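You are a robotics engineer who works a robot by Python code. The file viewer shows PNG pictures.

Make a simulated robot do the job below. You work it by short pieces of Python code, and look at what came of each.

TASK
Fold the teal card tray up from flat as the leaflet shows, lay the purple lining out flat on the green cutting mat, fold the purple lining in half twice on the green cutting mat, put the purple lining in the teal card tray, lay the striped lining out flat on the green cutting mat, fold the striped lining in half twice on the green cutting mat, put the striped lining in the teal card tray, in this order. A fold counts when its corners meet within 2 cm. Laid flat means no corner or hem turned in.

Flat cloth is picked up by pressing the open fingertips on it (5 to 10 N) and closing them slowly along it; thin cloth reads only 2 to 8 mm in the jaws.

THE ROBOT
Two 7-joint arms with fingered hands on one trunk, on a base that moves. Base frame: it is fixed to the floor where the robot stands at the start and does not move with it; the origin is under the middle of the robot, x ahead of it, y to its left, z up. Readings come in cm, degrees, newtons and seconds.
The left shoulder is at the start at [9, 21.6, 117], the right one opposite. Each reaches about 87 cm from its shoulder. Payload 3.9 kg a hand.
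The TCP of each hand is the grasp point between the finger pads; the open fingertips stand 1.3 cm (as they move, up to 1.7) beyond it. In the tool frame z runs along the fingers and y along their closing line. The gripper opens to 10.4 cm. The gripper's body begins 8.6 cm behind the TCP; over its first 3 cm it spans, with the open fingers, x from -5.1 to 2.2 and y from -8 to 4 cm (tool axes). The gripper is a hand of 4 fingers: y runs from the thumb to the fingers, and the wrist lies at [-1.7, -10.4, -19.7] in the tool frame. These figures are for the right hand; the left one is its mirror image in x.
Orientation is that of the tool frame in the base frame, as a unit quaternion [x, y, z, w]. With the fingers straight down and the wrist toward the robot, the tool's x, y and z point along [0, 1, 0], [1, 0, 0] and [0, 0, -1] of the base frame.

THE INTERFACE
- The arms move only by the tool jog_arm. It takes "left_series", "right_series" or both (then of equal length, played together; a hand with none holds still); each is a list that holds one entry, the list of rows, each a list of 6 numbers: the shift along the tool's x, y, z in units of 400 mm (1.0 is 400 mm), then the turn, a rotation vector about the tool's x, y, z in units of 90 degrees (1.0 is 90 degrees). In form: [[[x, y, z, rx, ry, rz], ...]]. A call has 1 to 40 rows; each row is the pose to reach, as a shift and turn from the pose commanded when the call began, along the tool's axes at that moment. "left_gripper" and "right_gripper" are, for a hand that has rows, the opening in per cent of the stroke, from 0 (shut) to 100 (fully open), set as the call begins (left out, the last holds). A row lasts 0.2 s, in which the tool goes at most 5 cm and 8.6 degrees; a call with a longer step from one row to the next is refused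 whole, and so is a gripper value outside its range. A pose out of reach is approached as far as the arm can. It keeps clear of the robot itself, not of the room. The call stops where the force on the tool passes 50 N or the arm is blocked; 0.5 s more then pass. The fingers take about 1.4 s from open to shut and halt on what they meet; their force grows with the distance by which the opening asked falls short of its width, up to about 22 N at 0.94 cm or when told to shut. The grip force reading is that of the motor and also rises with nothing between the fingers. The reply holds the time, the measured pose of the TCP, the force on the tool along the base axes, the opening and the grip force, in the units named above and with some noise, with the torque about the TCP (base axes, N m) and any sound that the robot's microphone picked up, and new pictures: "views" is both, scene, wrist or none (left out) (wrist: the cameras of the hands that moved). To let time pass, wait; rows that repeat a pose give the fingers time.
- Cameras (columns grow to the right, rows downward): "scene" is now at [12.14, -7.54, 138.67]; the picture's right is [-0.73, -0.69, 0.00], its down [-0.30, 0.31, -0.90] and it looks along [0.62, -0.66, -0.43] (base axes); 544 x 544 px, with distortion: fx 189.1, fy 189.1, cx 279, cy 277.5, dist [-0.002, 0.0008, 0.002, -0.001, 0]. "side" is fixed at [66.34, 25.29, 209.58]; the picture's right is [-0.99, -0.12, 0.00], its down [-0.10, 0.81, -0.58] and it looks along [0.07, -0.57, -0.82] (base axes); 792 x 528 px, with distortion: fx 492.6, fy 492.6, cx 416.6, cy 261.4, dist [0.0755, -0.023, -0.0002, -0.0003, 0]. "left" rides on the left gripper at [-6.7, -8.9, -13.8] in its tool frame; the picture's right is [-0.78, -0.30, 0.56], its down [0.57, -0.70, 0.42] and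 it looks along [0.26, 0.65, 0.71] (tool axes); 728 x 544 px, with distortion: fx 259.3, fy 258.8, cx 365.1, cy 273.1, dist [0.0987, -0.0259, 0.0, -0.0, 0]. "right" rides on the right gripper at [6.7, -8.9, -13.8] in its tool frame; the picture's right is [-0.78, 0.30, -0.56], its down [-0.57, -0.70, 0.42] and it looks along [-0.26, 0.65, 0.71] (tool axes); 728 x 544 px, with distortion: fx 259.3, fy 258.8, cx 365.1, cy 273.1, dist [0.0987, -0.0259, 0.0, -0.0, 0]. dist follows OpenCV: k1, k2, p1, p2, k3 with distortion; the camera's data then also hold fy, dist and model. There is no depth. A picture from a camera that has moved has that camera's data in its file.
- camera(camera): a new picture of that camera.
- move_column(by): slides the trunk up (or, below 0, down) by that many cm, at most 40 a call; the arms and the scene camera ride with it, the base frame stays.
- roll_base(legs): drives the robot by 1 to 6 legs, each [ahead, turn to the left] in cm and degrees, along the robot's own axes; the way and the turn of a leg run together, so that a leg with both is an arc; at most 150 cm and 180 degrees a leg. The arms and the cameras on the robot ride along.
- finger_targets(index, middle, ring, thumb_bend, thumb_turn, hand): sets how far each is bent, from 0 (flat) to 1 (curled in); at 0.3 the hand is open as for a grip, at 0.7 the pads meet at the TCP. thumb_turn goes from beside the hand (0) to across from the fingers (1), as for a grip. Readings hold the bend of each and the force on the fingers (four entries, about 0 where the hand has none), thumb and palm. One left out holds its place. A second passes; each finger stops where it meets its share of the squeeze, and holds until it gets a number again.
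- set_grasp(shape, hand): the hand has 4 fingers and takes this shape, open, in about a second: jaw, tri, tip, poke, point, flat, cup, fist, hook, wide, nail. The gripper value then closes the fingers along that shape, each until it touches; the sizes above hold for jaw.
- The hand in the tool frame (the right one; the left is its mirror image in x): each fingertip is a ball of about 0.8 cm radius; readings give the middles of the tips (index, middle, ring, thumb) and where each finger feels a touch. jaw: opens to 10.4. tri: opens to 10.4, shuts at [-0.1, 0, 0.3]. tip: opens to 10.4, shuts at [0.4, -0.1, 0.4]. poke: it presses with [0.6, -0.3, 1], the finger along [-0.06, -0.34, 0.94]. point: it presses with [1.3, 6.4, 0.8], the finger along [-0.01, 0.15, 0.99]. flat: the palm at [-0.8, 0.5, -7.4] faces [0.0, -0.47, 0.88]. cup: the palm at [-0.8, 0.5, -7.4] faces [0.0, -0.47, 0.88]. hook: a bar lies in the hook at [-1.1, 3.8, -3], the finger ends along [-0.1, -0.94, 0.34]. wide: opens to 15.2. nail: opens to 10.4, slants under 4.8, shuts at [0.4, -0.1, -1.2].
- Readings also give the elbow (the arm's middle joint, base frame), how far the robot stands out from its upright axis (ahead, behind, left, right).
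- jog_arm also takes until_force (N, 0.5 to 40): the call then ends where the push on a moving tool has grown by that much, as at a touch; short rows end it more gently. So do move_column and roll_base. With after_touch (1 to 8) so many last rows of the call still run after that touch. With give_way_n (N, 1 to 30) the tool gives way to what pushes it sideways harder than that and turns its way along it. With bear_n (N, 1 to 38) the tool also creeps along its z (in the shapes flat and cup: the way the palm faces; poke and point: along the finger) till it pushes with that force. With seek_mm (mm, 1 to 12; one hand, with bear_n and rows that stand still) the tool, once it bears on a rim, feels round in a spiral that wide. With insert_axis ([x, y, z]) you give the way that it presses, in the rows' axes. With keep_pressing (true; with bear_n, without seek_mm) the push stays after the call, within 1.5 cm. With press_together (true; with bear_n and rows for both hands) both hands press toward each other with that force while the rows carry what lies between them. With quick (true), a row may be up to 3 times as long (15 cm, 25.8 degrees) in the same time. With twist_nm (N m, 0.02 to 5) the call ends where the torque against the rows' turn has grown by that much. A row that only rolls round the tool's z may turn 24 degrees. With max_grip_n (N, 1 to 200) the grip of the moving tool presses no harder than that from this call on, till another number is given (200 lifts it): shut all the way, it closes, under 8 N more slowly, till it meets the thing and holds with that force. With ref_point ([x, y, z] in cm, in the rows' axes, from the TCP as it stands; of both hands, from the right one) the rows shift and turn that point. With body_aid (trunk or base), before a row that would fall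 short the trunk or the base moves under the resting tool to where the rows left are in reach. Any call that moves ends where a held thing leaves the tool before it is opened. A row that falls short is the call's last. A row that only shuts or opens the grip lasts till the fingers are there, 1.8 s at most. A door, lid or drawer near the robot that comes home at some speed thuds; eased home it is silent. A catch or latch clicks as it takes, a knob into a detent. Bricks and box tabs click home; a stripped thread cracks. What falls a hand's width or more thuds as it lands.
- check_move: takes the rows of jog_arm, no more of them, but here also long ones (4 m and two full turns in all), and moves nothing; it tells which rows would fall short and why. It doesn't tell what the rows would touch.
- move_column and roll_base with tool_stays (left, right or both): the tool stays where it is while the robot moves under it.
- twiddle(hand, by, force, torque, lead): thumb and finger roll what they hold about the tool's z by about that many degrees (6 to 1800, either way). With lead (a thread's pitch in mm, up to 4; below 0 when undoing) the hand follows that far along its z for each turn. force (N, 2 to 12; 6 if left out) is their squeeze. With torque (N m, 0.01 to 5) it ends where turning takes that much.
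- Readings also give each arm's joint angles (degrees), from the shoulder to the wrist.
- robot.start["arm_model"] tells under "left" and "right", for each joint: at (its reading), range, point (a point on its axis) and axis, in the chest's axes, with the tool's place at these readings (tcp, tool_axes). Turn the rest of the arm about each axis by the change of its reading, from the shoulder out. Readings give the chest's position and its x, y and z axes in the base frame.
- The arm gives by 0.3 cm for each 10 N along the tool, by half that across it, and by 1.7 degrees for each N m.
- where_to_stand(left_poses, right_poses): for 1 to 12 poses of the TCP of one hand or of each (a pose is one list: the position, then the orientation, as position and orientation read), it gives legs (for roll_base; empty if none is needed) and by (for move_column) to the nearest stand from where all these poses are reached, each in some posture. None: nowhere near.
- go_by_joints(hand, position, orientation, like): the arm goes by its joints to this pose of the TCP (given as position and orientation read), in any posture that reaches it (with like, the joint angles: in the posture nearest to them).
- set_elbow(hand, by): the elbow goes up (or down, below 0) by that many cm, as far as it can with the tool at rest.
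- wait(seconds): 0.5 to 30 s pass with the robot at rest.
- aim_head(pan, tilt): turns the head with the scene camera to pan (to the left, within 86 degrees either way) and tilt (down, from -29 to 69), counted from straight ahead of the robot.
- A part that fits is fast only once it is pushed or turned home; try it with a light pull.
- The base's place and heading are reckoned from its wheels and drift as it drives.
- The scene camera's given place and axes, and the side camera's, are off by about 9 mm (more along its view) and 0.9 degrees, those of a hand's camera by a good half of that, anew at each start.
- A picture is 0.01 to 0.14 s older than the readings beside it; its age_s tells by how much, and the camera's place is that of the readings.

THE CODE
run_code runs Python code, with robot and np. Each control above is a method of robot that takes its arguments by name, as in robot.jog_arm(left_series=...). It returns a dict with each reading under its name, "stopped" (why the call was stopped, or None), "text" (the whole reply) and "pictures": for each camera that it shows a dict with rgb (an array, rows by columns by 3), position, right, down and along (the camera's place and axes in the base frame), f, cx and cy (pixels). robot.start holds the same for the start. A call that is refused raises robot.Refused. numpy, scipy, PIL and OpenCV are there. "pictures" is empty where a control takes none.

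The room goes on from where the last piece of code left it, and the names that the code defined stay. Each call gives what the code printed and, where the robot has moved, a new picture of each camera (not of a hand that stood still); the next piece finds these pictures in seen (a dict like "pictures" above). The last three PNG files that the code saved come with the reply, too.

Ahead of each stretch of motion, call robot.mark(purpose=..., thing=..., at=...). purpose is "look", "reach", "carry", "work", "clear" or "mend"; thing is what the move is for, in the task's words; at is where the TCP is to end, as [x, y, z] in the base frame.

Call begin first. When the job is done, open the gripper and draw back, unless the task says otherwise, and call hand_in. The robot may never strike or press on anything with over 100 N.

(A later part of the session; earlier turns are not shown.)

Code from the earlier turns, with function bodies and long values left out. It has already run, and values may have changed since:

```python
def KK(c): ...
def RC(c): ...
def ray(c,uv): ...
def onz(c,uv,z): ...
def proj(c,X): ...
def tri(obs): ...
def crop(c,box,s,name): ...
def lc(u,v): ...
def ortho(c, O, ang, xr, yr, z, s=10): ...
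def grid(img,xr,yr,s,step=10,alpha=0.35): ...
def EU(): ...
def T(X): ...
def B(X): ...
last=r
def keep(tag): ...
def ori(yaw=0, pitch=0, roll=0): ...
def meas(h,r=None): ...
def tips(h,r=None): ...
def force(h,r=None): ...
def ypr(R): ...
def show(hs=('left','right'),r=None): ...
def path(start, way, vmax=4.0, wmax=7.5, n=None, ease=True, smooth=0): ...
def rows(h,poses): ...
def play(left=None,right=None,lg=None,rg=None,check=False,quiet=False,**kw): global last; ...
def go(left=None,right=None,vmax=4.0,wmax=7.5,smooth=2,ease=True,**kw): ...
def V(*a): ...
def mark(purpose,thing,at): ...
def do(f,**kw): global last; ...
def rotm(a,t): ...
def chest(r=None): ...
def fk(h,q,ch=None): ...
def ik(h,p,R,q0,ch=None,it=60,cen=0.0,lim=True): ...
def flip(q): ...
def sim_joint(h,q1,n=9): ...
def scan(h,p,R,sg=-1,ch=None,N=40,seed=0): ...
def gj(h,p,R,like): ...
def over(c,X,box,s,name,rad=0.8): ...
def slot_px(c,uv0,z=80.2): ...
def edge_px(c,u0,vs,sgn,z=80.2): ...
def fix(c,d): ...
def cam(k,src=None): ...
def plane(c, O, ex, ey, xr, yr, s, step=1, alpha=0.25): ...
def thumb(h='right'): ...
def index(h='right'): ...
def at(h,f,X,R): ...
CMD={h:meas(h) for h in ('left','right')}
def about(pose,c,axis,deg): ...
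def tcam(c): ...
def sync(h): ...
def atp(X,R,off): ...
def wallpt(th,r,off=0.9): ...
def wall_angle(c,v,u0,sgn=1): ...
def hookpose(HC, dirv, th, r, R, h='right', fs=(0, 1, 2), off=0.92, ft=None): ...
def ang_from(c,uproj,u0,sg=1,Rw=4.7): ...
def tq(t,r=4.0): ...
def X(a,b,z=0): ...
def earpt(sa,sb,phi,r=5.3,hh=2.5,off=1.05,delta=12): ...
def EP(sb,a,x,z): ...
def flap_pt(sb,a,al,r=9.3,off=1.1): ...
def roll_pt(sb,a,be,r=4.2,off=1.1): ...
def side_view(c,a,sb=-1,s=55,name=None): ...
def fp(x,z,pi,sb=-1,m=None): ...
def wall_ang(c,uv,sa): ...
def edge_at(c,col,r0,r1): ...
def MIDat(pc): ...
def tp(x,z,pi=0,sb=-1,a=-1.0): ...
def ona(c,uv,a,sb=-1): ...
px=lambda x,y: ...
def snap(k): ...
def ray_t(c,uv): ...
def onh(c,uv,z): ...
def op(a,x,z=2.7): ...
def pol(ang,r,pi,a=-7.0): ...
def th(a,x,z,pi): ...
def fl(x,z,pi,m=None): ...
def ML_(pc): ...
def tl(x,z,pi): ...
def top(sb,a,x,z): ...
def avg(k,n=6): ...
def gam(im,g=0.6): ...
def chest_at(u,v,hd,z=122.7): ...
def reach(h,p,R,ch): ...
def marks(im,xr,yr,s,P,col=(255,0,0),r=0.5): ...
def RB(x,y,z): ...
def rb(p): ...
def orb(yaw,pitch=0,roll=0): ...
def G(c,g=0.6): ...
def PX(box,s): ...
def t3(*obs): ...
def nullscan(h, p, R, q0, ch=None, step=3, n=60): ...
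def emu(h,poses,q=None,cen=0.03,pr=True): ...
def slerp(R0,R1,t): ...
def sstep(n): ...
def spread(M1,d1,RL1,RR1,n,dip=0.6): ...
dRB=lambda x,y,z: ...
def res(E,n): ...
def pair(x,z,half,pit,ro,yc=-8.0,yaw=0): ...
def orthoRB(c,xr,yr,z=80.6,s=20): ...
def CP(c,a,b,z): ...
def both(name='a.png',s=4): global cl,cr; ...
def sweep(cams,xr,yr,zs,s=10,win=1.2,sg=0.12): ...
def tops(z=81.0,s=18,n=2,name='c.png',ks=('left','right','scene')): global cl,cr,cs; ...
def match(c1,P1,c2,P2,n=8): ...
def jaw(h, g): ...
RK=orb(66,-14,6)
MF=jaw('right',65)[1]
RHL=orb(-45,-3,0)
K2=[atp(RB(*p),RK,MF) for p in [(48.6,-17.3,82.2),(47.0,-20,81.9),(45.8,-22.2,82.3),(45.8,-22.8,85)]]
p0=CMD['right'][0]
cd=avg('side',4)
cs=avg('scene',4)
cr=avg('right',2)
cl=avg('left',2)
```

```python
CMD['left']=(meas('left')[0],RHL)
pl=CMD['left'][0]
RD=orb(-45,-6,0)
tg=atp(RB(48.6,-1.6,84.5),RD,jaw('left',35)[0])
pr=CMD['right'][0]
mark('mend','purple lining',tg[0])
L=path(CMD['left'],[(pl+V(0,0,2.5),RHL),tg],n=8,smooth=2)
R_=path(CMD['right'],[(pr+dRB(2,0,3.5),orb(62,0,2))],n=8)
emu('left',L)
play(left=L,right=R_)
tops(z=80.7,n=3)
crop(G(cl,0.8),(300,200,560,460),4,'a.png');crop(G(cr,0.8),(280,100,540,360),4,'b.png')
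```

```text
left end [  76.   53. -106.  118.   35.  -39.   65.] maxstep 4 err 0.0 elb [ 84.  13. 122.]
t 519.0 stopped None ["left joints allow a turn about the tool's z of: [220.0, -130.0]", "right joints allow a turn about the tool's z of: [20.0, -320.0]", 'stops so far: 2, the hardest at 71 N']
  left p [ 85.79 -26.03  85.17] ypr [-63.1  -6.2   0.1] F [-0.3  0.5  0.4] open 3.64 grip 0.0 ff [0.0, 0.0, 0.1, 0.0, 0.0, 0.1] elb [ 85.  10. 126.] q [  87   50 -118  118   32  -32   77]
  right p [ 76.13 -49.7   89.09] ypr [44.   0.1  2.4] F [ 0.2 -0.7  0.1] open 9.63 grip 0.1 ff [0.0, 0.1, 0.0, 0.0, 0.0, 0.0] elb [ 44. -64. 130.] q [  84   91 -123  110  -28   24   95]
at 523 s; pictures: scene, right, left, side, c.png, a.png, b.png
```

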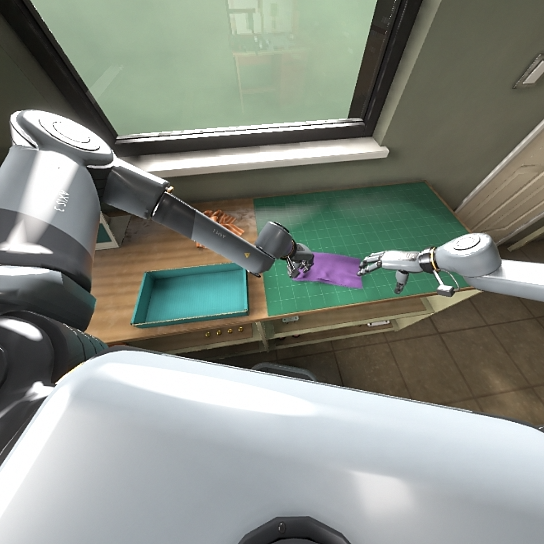

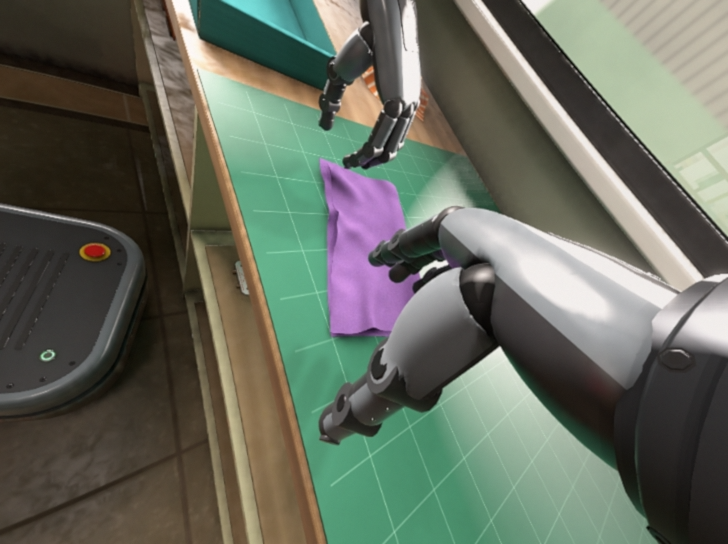

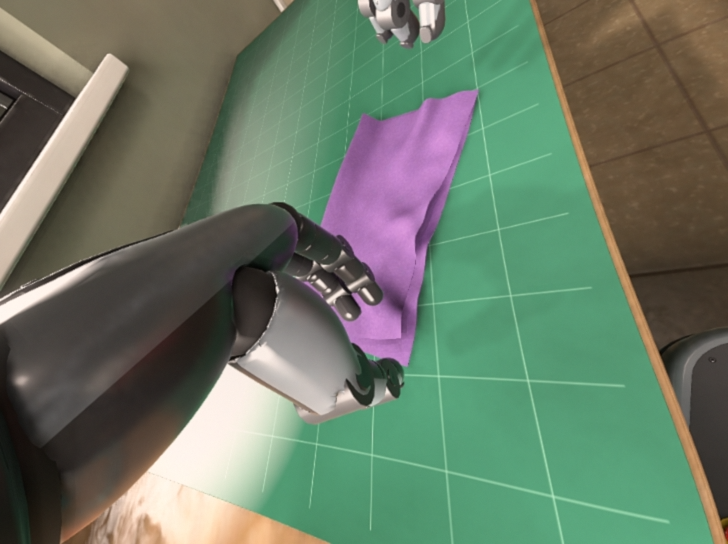

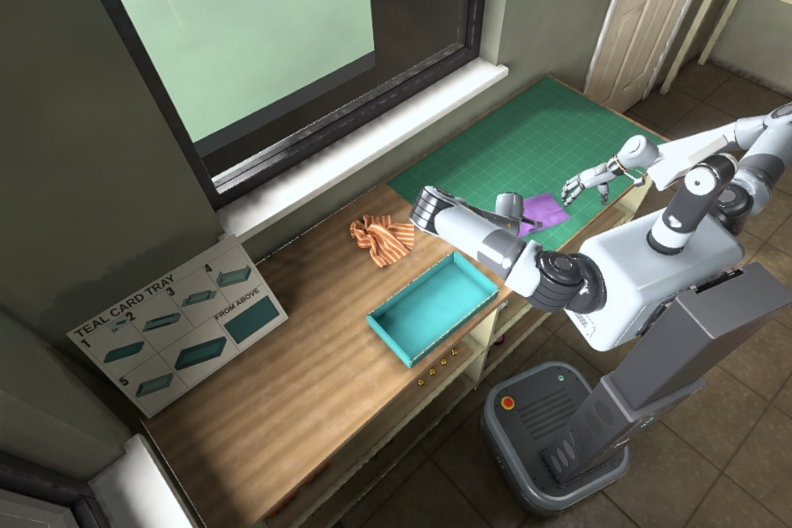

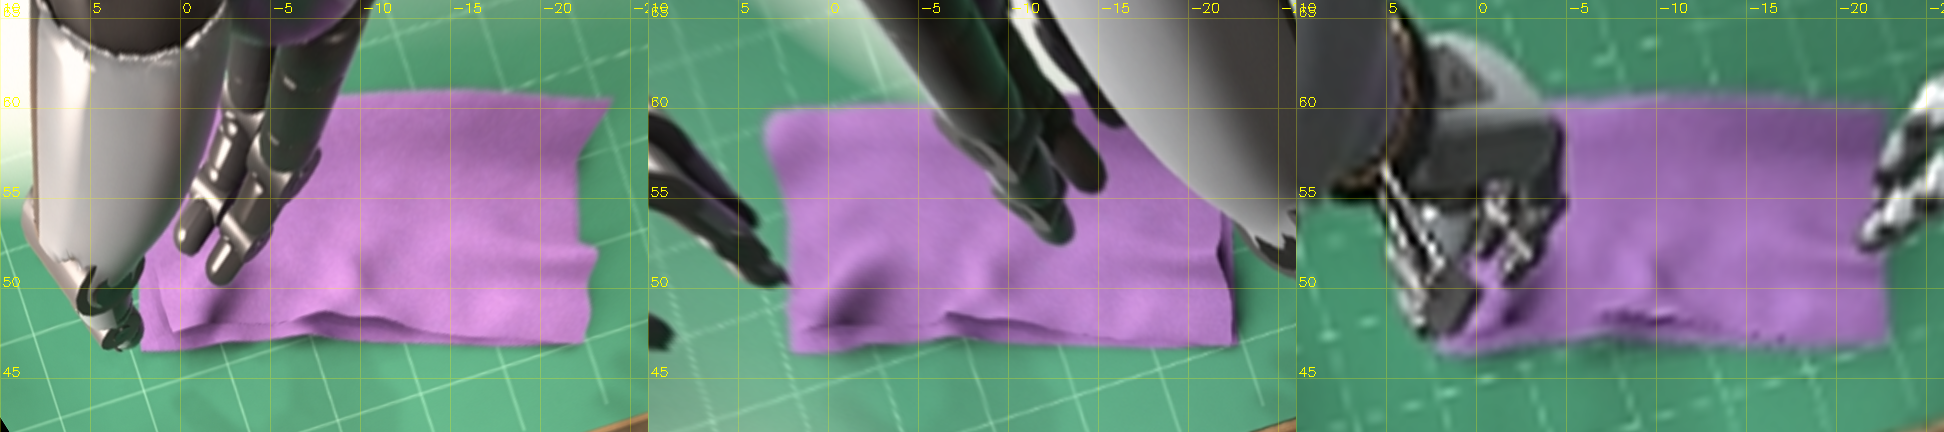

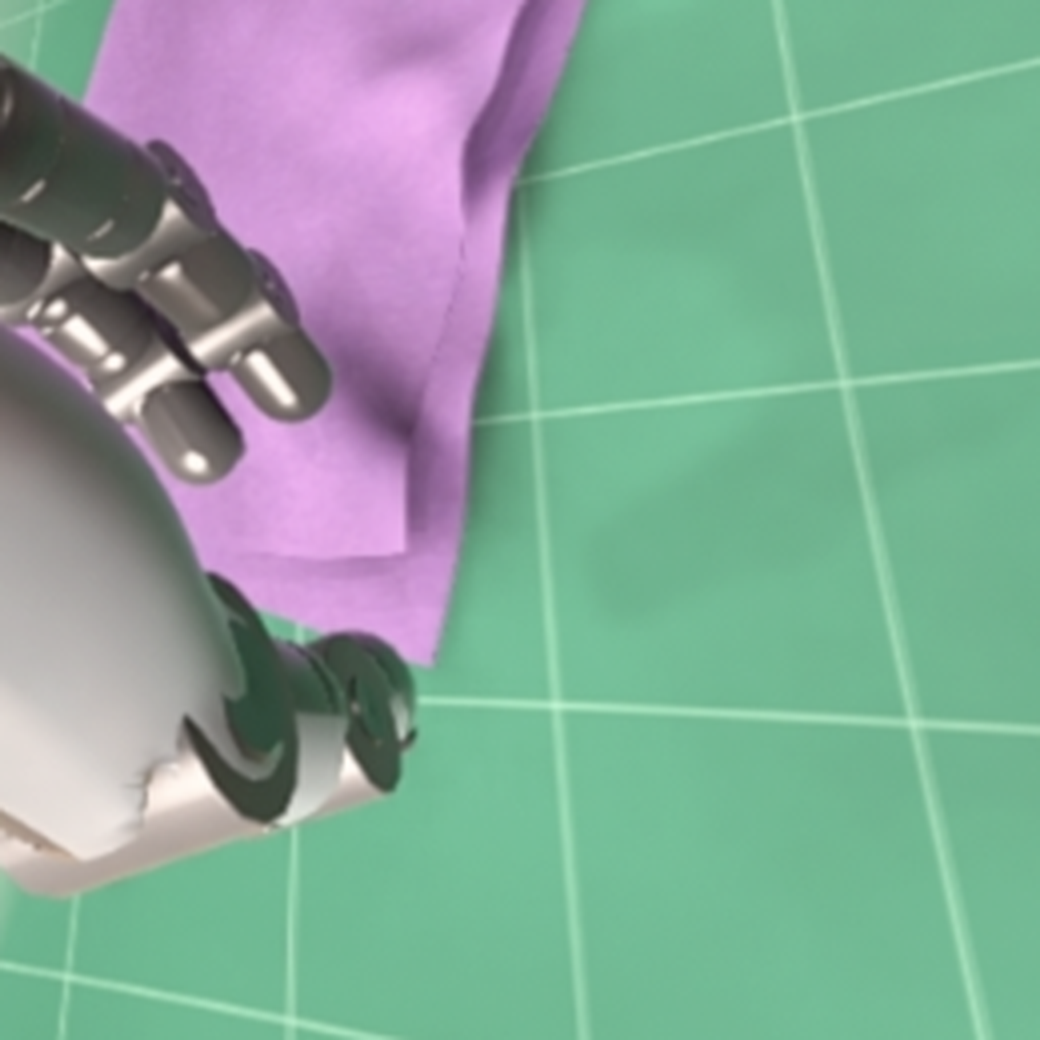

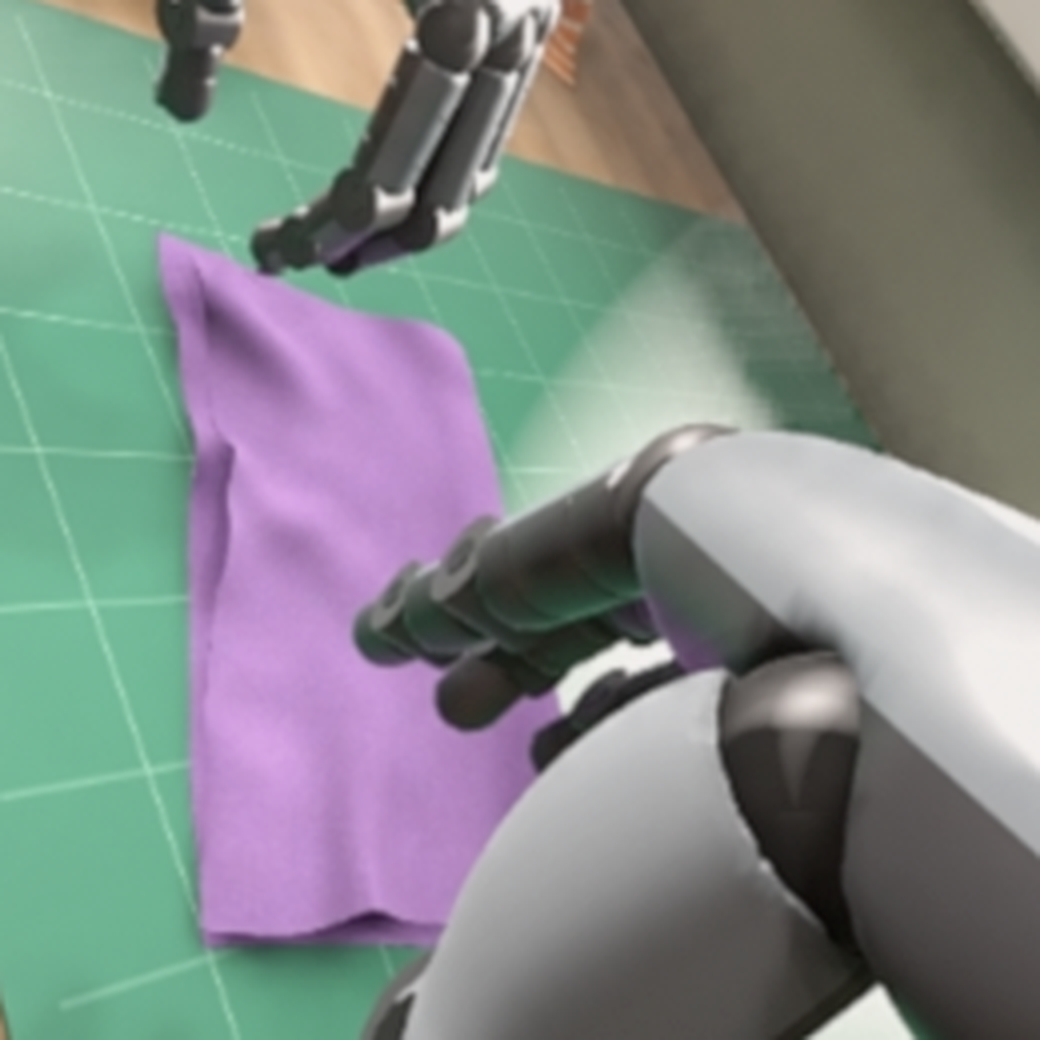

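```python
tg=atp(RB(48.5,-1.0,81.6),RD,jaw('left',35)[0])
go(left=[(tg[0]+V(0,0,1),RD),tg],vmax=0.8)
p0=CMD['left'][0]
play(left=[CMD['left']]*3+path(CMD['left'],[(p0+dRB(-0.8,1.9,0),RD)],n=5),bear_n=1.5)
print(rb(tips('left')))
CMD['left']=(meas('left')[0],RD)
go(left=[(CMD['left'][0]+V(0,0,1.5),RD),(CMD['left'][0]+dRB(1,0,5),orb(-48,-3,0))],vmax=1.5)
tops(z=80.7,n=3)
crop(G(cl,0.8),(300,200,560,460),4,'a.png');crop(G(cr,0.8),(280,100,540,360),4,'b.png')
```

```text
t 526.7 stopped None ["left joints allow a turn about the tool's z of: [230.0, -130.0]", 'stops so far: 2, the hardest at 71 N']
  left p [ 85.75 -25.49  82.15] ypr [-63.1  -6.3  -0. ] F [-0.7 -0.1  0.7] open 3.64 grip 0.1 ff [0.1, 0.0, 0.0, 0.0, 0.0, 0.0] elb [ 85.  11. 124.] q [  82   50 -117  115   27  -32   78]
t 528.9 stopped None ["left joints allow a turn about the tool's z of: [240.0, -130.0]", 'stops so far: 2, the hardest at 71 N']
  left p [ 85.5  -23.43  82.09] ypr [-63.1  -6.2  -0. ] F [-0.2 -0.4  1.4] open 3.64 grip 0.2 ff [0.0, 0.0, 0.0, 0.0, 0.0, 0.0] elb [ 84.  13. 123.] q [  81   53 -118  117   24  -31   77]
[[47.5   1.05 81.43]
 [48.86  2.37 81.4 ]
 [50.39  3.79 81.75]
 [44.39  5.35 82.15]]
t 530.7 stopped None ["left joints allow a turn about the tool's z of: [220.0, -130.0]", 'stops so far: 2, the hardest at 71 N']
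  left p [ 86.67 -23.72  87.03] ypr [-66.3  -3.4  -0.3] F [0.7 0.4 0.8] open 3.64 grip 0.0 ff [0.0, 0.0, 0.0, 0.1, 0.1, 0.0] elb [ 84.  14. 127.] q [  87   58 -118  122   29  -28   72]
at 535 s; pictures: scene, left, side, c.png, a.png, b.png
```

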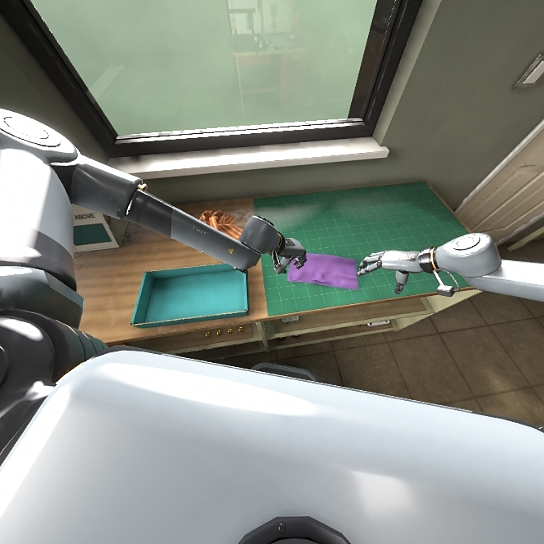

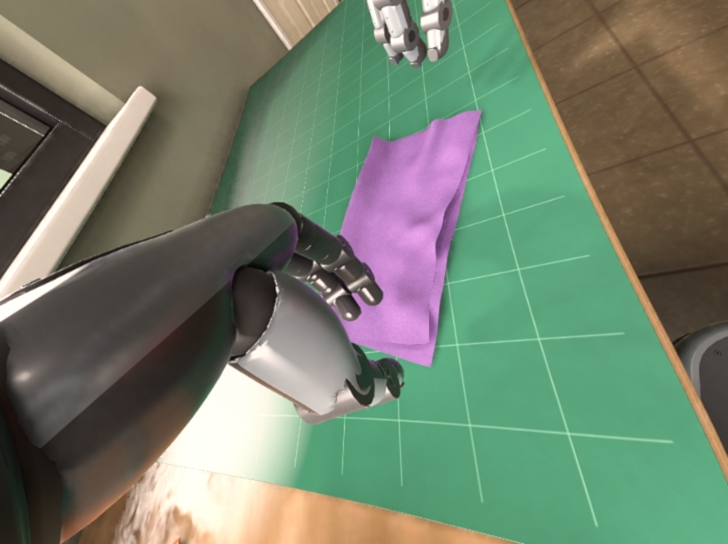

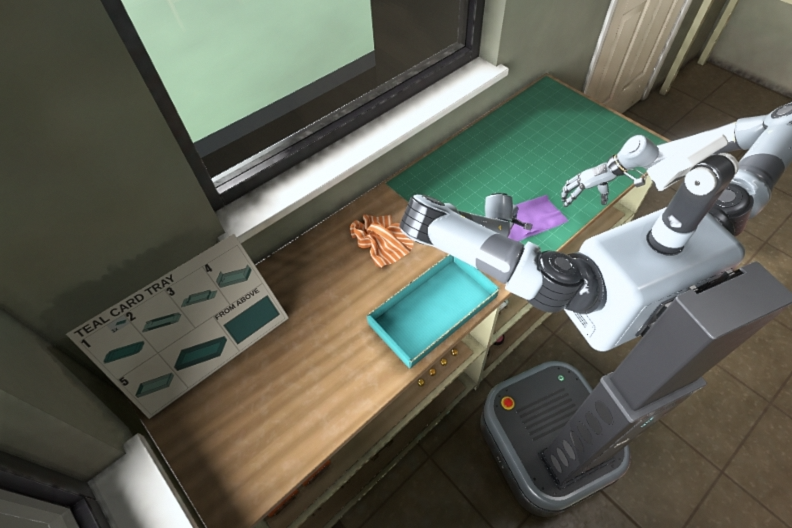

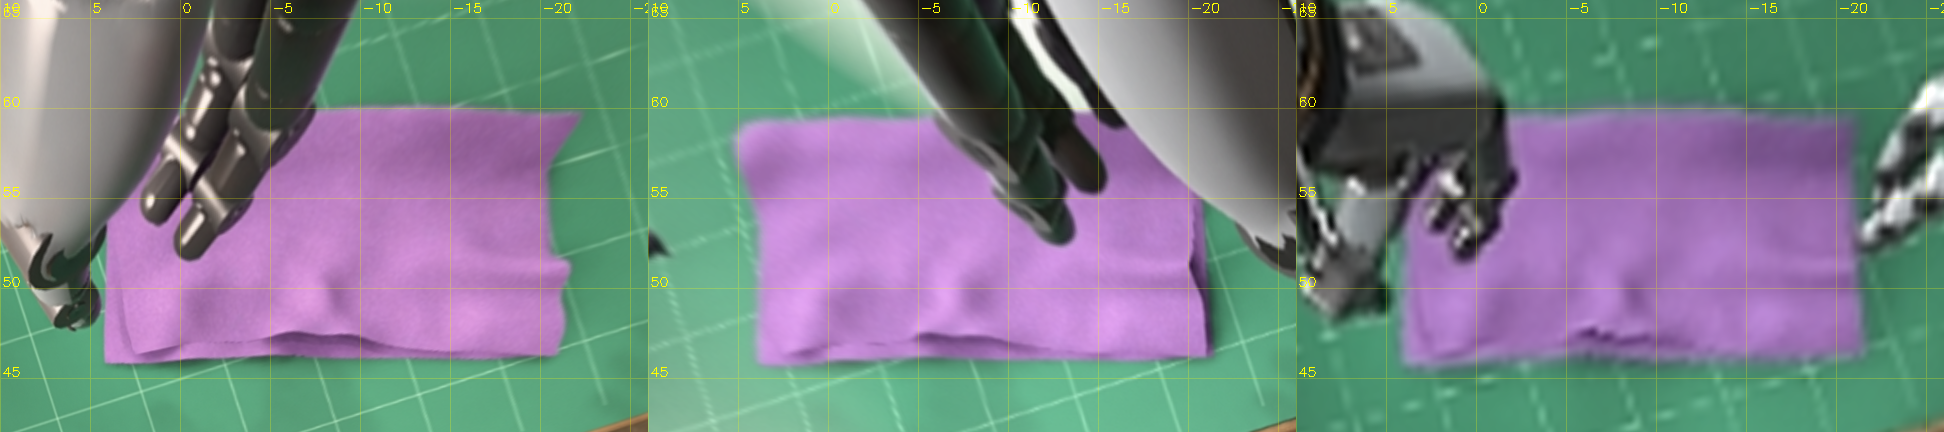

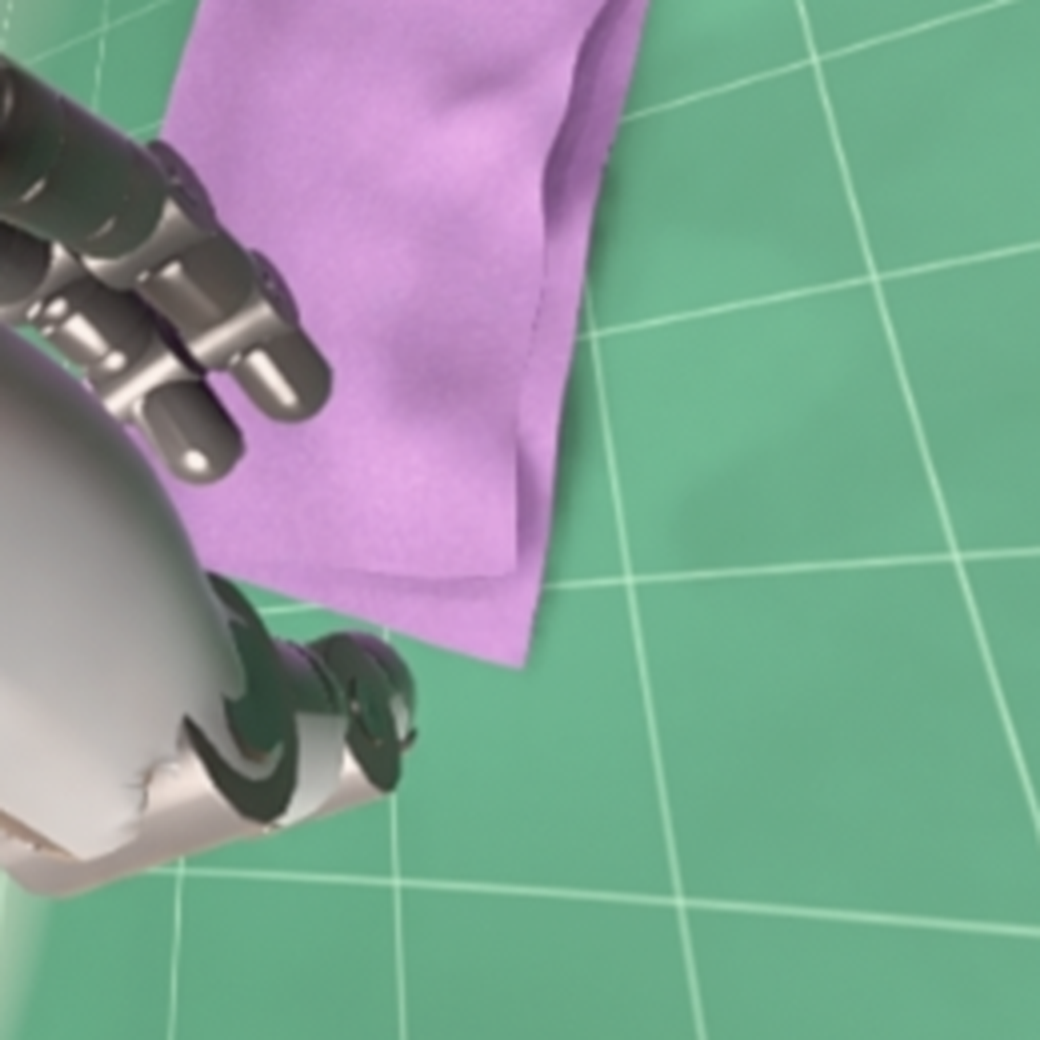

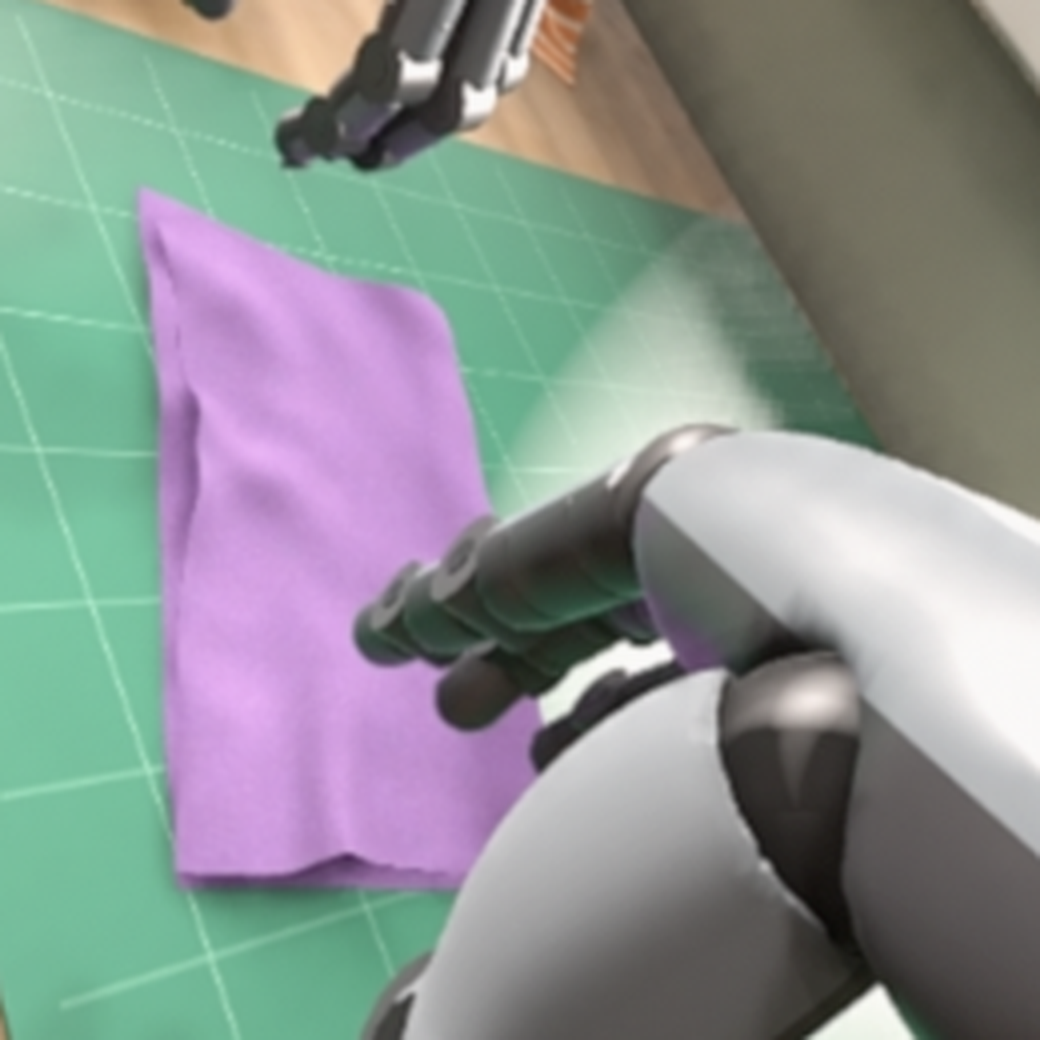

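```python
RPn=orb(75,-4,0)
pin=atp(RB(48.3,-14.3,81.9),RPn,jaw('right',55)[0])
RD=orb(-45,-6,0)
tg=atp(RB(47.6,1.1,81.9),RD,jaw('left',35)[0])
n=8
L=path(CMD['left'],[(tg[0]+V(0,0,1.5),RD),tg],n=n,smooth=1);R_=path(CMD['right'],[(pin[0]+V(0,0,2.5),RPn),pin],n=n,smooth=2)
c=play(left=L,right=R_,check=True)
if 'every row' in c['text']:
    mark('mend','purple lining',tg[0])
    play(left=L,right=R_,rg=55)
    play(right=[CMD['right']]*4,bear_n=5,keep_pressing=True)
    p0=CMD['left'][0]
    play(left=[CMD['left']]*4+path(CMD['left'],[(p0+dRB(-0.4,1.9,0),RD)],n=6),bear_n=1.5)
    print(rb(tips('left')),rb(tips('right')),force('right'))
    tops(z=80.7,n=1)
    crop(G(cl,0.8),(300,200,560,460),4,'a.png');crop(G(cr,0.8),(230,60,490,320),4,'b.png')
```

```text
every row is in reach
left fingertips at the last pose, as now bent (base frame): [[49.2, -75.3, 81.8], [51.2, -75.8, 81.8], [53.2, -76.3, 82.1], [51.3, -70.4, 82.5]]
right fingertips at the last pose, as now bent (base frame): [[38.4, -83.1, 81.6], [39.1, -85.2, 81.5], [39.9, -87.5, 81.9], [27.4, -87.7, 82.6]]
t 539.2 stopped None ["left joints allow a turn about the tool's z of: [240.0, -130.0]", "right joints allow a turn about the tool's z of: [170.0, -360.0]", 'stops so far: 2, the hardest at 71 N']
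  left p [ 85.84 -23.25  82.44] ypr [-63.1  -6.3  -0.2] F [-0.4  0.8  0.6] open 3.64 grip 0.1 ff [0.1, 0.0, 0.0, 0.1, 0.0, 0.0] elb [ 84.  13. 124.] q [  82   54 -118  118   27  -31   76]
  right p [ 80.73 -44.49  82.26] ypr [56.8 -4.1  0.3] F [ 0.2  0.3 -1. ] open 5.74 grip 0.0 ff [0.0, 0.0, 0.0, 0.0, 0.0, 0.0] elb [ 53. -63. 126.] q [  80   70 -121   98  -29   22   93]
t 540.3 stopped None ["right joints allow a turn about the tool's z of: [170.0, -360.0]", 'stops so far: 2, the hardest at 71 N']
  right p [ 80.65 -44.42  81.84] ypr [56.7 -3.6  0.4] F [-0.7  0.3  6.4] open 5.68 grip 0.1 ff [0.0, 0.0, 0.0, 0.0, 0.0, 0.0] elb [ 53. -62. 125.] q [  79   70 -120   97  -28   22   92]
t 542.9 stopped None ["left joints allow a turn about the tool's z of: [250.0, -130.0]", 'stops so far: 2, the hardest at 71 N']
  left p [ 86.07 -21.41  81.97] ypr [-63.2  -6.   -0.2] F [ 0.6 -0.5  2.8] open 3.64 grip 0.1 ff [0.0, 0.1, 0.1, 0.0, 0.0, 0.1] elb [ 84.  15. 124.] q [  80   57 -118  119   24  -30   75]
[[47.41  3.15 81.33]
 [48.77  4.47 81.29]
 [50.31  5.88 81.63]
 [44.31  7.46 82.01]] [[ 48.28 -14.27  81.3 ]
 [ 50.24 -14.84  81.29]
 [ 52.38 -15.3   81.62]
 [ 47.25 -21.68  81.81]] [0.78 0.   6.5 ]
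at 543 s; pictures: scene, right, left, side, c.png, a.png, b.png
```

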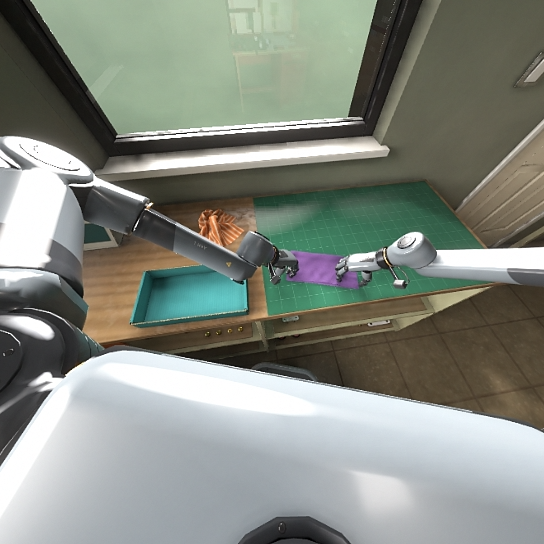

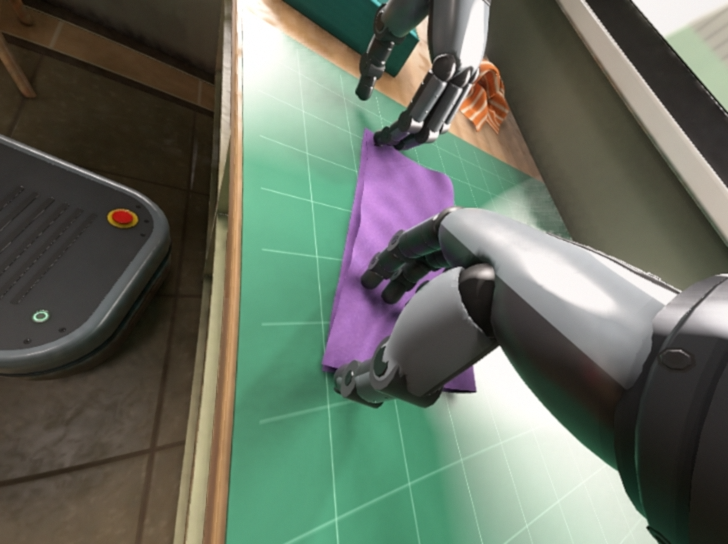

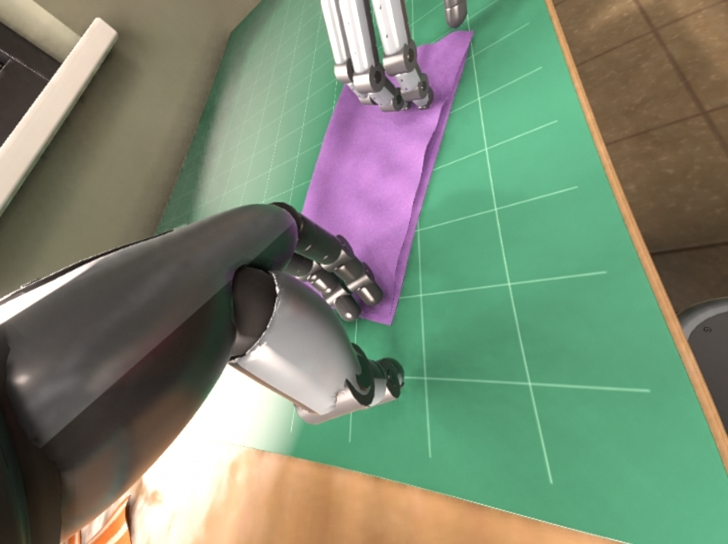

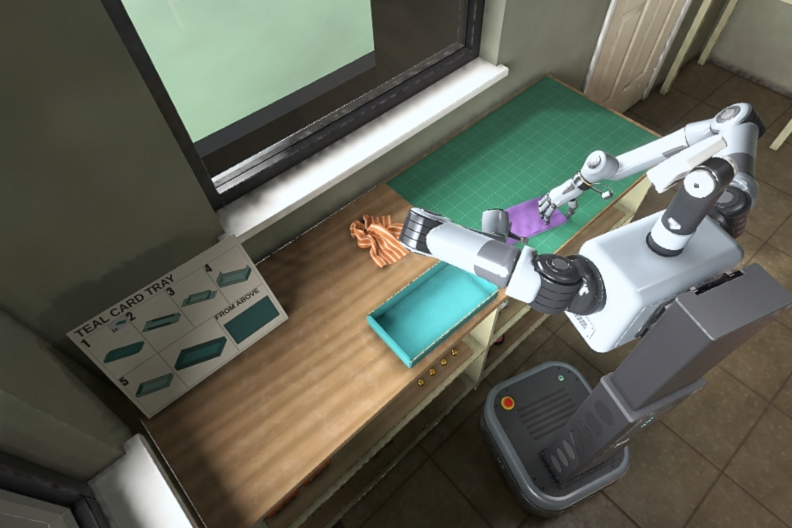

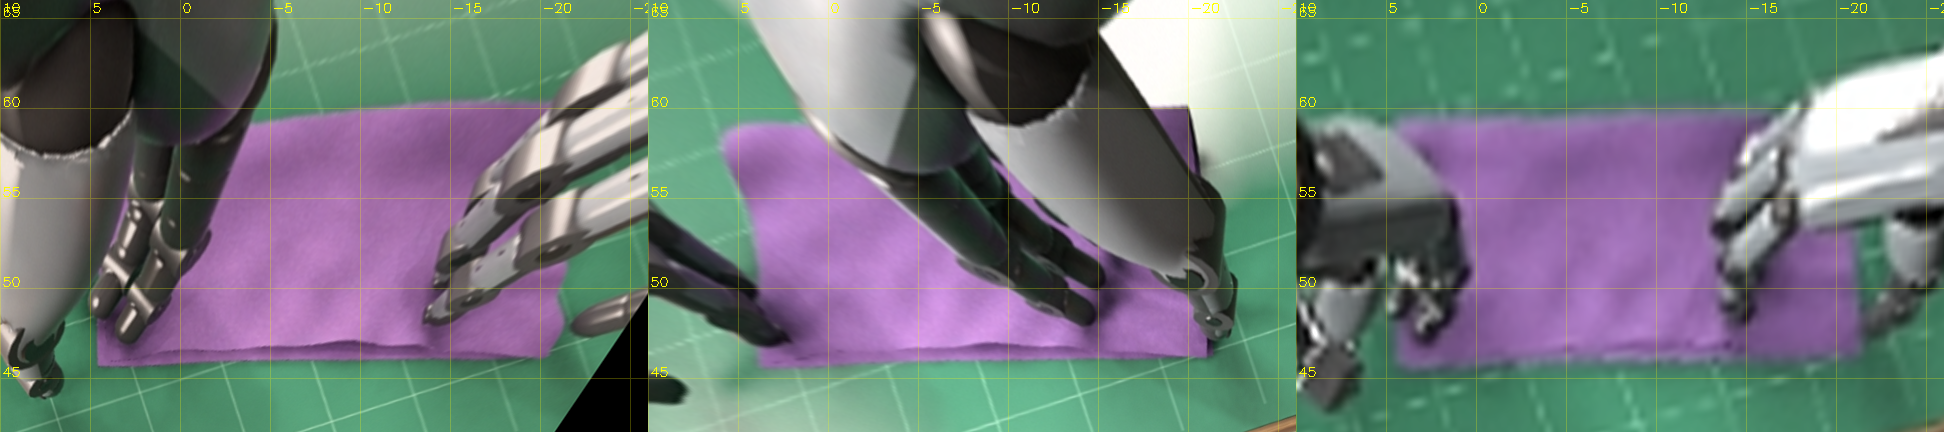

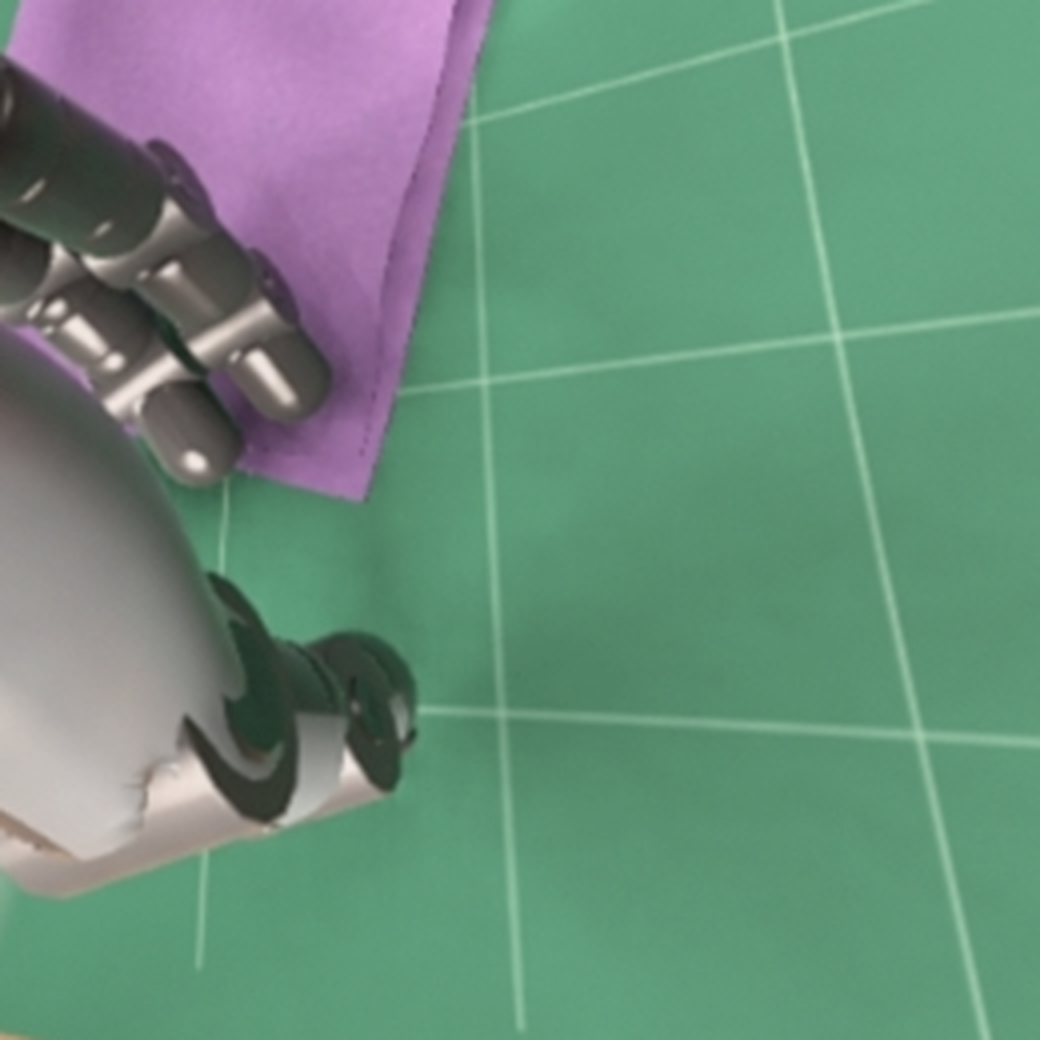

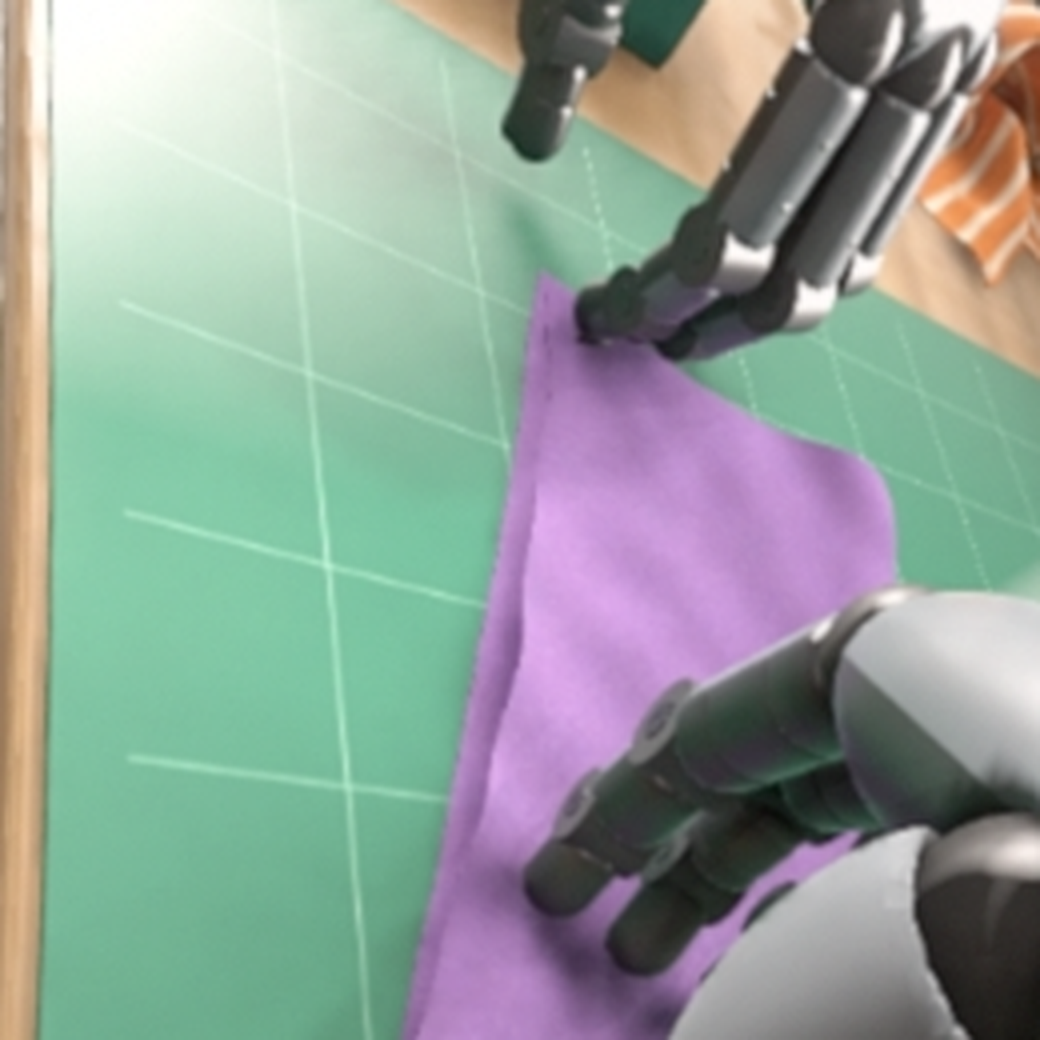

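```python
def lift_poses(near,dirn,yaw0=1.5):
    out={}
    for h in ('left','right'):
        x=48.3 if h==near else 57.0
        s=1 if h=='right' else -1
        ro=(-5 if h==near else 6)*s
        P=[]
        for y,z,t in ((0,86,0),(0,81.8,0),(0,93,0),(4,89,8),(8,85.5,16),(11,83.4,22)):
            P.append((RB(x,-8.1+dirn*y,z),orb(90*s+yaw0,-dirn*s*t,ro)))
        out[h]=P
    return out
for near in ('left','right'):
    for dirn in (1,-1):
        P=lift_poses(near,dirn);print('near',near,'dir',dirn)
        for h in P:
            q=emu(h,path(CMD[h],[(CMD[h][0]+V(0,0,4),CMD[h][1])]+P[h][:2],2,4))
            q=emu(h,path(P[h][1],P[h][2:3],2),q);q=emu(h,path(P[h][2],P[h][3:],1.5,4),q)
        try:
            c=robot.check_move(left_series=rows('left',[(CMD['left'][0]+V(0,0,4),CMD['left'][1])]+P['left']),right_series=rows('right',[(CMD['right'][0]+V(0,0,4),CMD['right'][1])]+P['right']));print(c['text'][:400])
        except Exception as e: print(e)
```

```text
near left dir 1
left end [  82.   36. -108.  102.   71.  -18.    2.] maxstep 8 err 0.0 elb [ 85.   4. 121.]
left end [ 85.  46. -93. 113.  82. -32.  -4.] maxstep 2 err 0.0 elb [ 85.   8. 125.]
left end [ 43.  58. -66. 107. 115. -29. -66.] maxstep 9 err 0.0 elb [ 78.  21. 112.]
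right end [ 69.  41. -98.  57. -35.  53.  90.] maxstep 6 err 0.0 elb [ 62. -55. 116.]
right end [ 76.  51. -92.  69. -41.  59. 102.] maxstep 2 err 0.0 elb [ 61. -58. 122.]
right end [ 79.  18. -99.  42. -59.  61. 121.] maxstep 4 err 0.0 elb [ 69. -44. 117.]
every row is in reach
left fingertips at the last pose, as now bent (base frame): [[48.4, -75.5, 83.9], [49.5, -77.2, 84.1], [50.8, -78.8, 84.5], [53.0, -73.5, 82.2]]
right fingertips at the last pose, as now bent (base frame): [[57.6, -79.6, 81.6], [58.7, -81.4, 81.4], [60.1, -83.1, 81.6], [52.6, -84.1, 84.4]]
near left dir -1
left end [  82.   36. -108.  102.   71.  -18.    2.] maxstep 8 err 0.0 elb [ 85.   4. 121.]
left end [ 85.  46. -93. 113.  82. -32.  -4.] maxstep 2 err 0.0 elb [ 85.   8. 125.]
left end [ 81.   5. -92.  72.  79. -55.  -4.] maxstep 5 err 0.0 elb [ 79. -10. 117.]
right end [ 69.  41. -98.  57. -35.  53.  90.] maxstep 6 err 0.0 elb [ 62. -55. 116.]
right end [ 76.  51. -92.  69. -41.  59. 102.] maxstep 2 err 0.0 elb [ 61. -58. 122.]
right end [ 52.  47. -79.  43. -25.  76.  66.] maxstep 4 err 0.0 elb [ 57. -58. 111.]
every row is in reach
left fingertips at the last pose, as now bent (base frame): [[30.0, -86.9, 81.9], [31.0, -88.6, 82.0], [32.0, -90.4, 82.5], [34.5, -85.0, 84.1]]
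right fingertips at the last pose, as now bent (base frame): [[39.2, -91.1, 84.5], [40.4, -92.8, 84.3], [41.7, -94.7, 84.5], [34.1, -95.7, 81.8]]
near right dir 1
left end [ 68.  23. -78.  66. 107. -49. -45.] maxstep 17 err 0.0 elb [ 82.  -0. 114.]
left end [ 72.  31. -69.  79. 102. -58. -33.] maxstep 3 err 0.0 elb [ 84.   3. 117.]
left end [ 43.  35. -45.  73. 111. -62. -70.] maxstep 4 err 0.0 elb [ 79.  11. 106.]
right end [  68.   59. -102.   92.  -47.   28.   96.] maxstep 3 err 0.0 elb [ 56. -61. 120.]
right end [ 77.  69. -96. 102. -52.  38. 109.] maxstep 2 err 0.0 elb [ 54. -62. 125.]
right end [  87.   32. -106.   80.  -76.   43.  144.] maxstep 4 err 0.0 elb [ 68. -49. 123.]
every row is in reach
left fingertips at the last pose, as now bent (base frame): [[53.0, -82.8, 84.1], [54.0, -84.6, 83.9], [55.2, -86.3, 84.0], [57.6, -80.9, 82.1]]
right fingertips at the last pose, as now bent (base frame): [[53.0, -72.3, 81.4], [54.2, -74.0, 81.6], [55.7, -75.6, 82.1], [48.0, -76.8, 84.4]]
near right dir -1
left end [ 68.  23. -78.  66. 107. -49. -45.] maxstep 17 err 0.0 elb [ 82.  -0. 114.]
left end [ 72.  31. -69.  79. 102. -58. -33.] maxstep 3 err 0.0 elb [ 84.   3. 117.]
left end [ 78. -11. -75.  30.  89. -67. -34.] maxstep 15 err 3.24 elb [ 74. -15. 115.]
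right end [  68.   59. -102.   92.  -47.   28.   96.] maxstep 3 err 0.0 elb [ 56. -61. 120.]
right end [ 77.  69. -96. 102. -52.  38. 109.] maxstep 2 err 0.0 elb [ 54. -62. 125.]
right end [ 38.  70. -74.  84. -24.  51.  59.] maxstep 5 err 0.0 elb [ 45. -63. 114.]
left hand would fall short: row 7 (row 7: joint 3 at its end (1 is at the shoulder); short by 3.5 cm and 6.0 degrees; the last pose is in reach with the trunk moved by -15.0 cm; with body_aid the robot looks for a place from which the rows are in reach)
left fingertips at the last pose, as now bent (base frame): [[34.4, -94.3, 82.0], [35.6, -95.9, 81.8], [36.7, -97.7, 81.9], [39.0, -92.3, 84.0]]
r
at 543 s; pictures: scene, side
```

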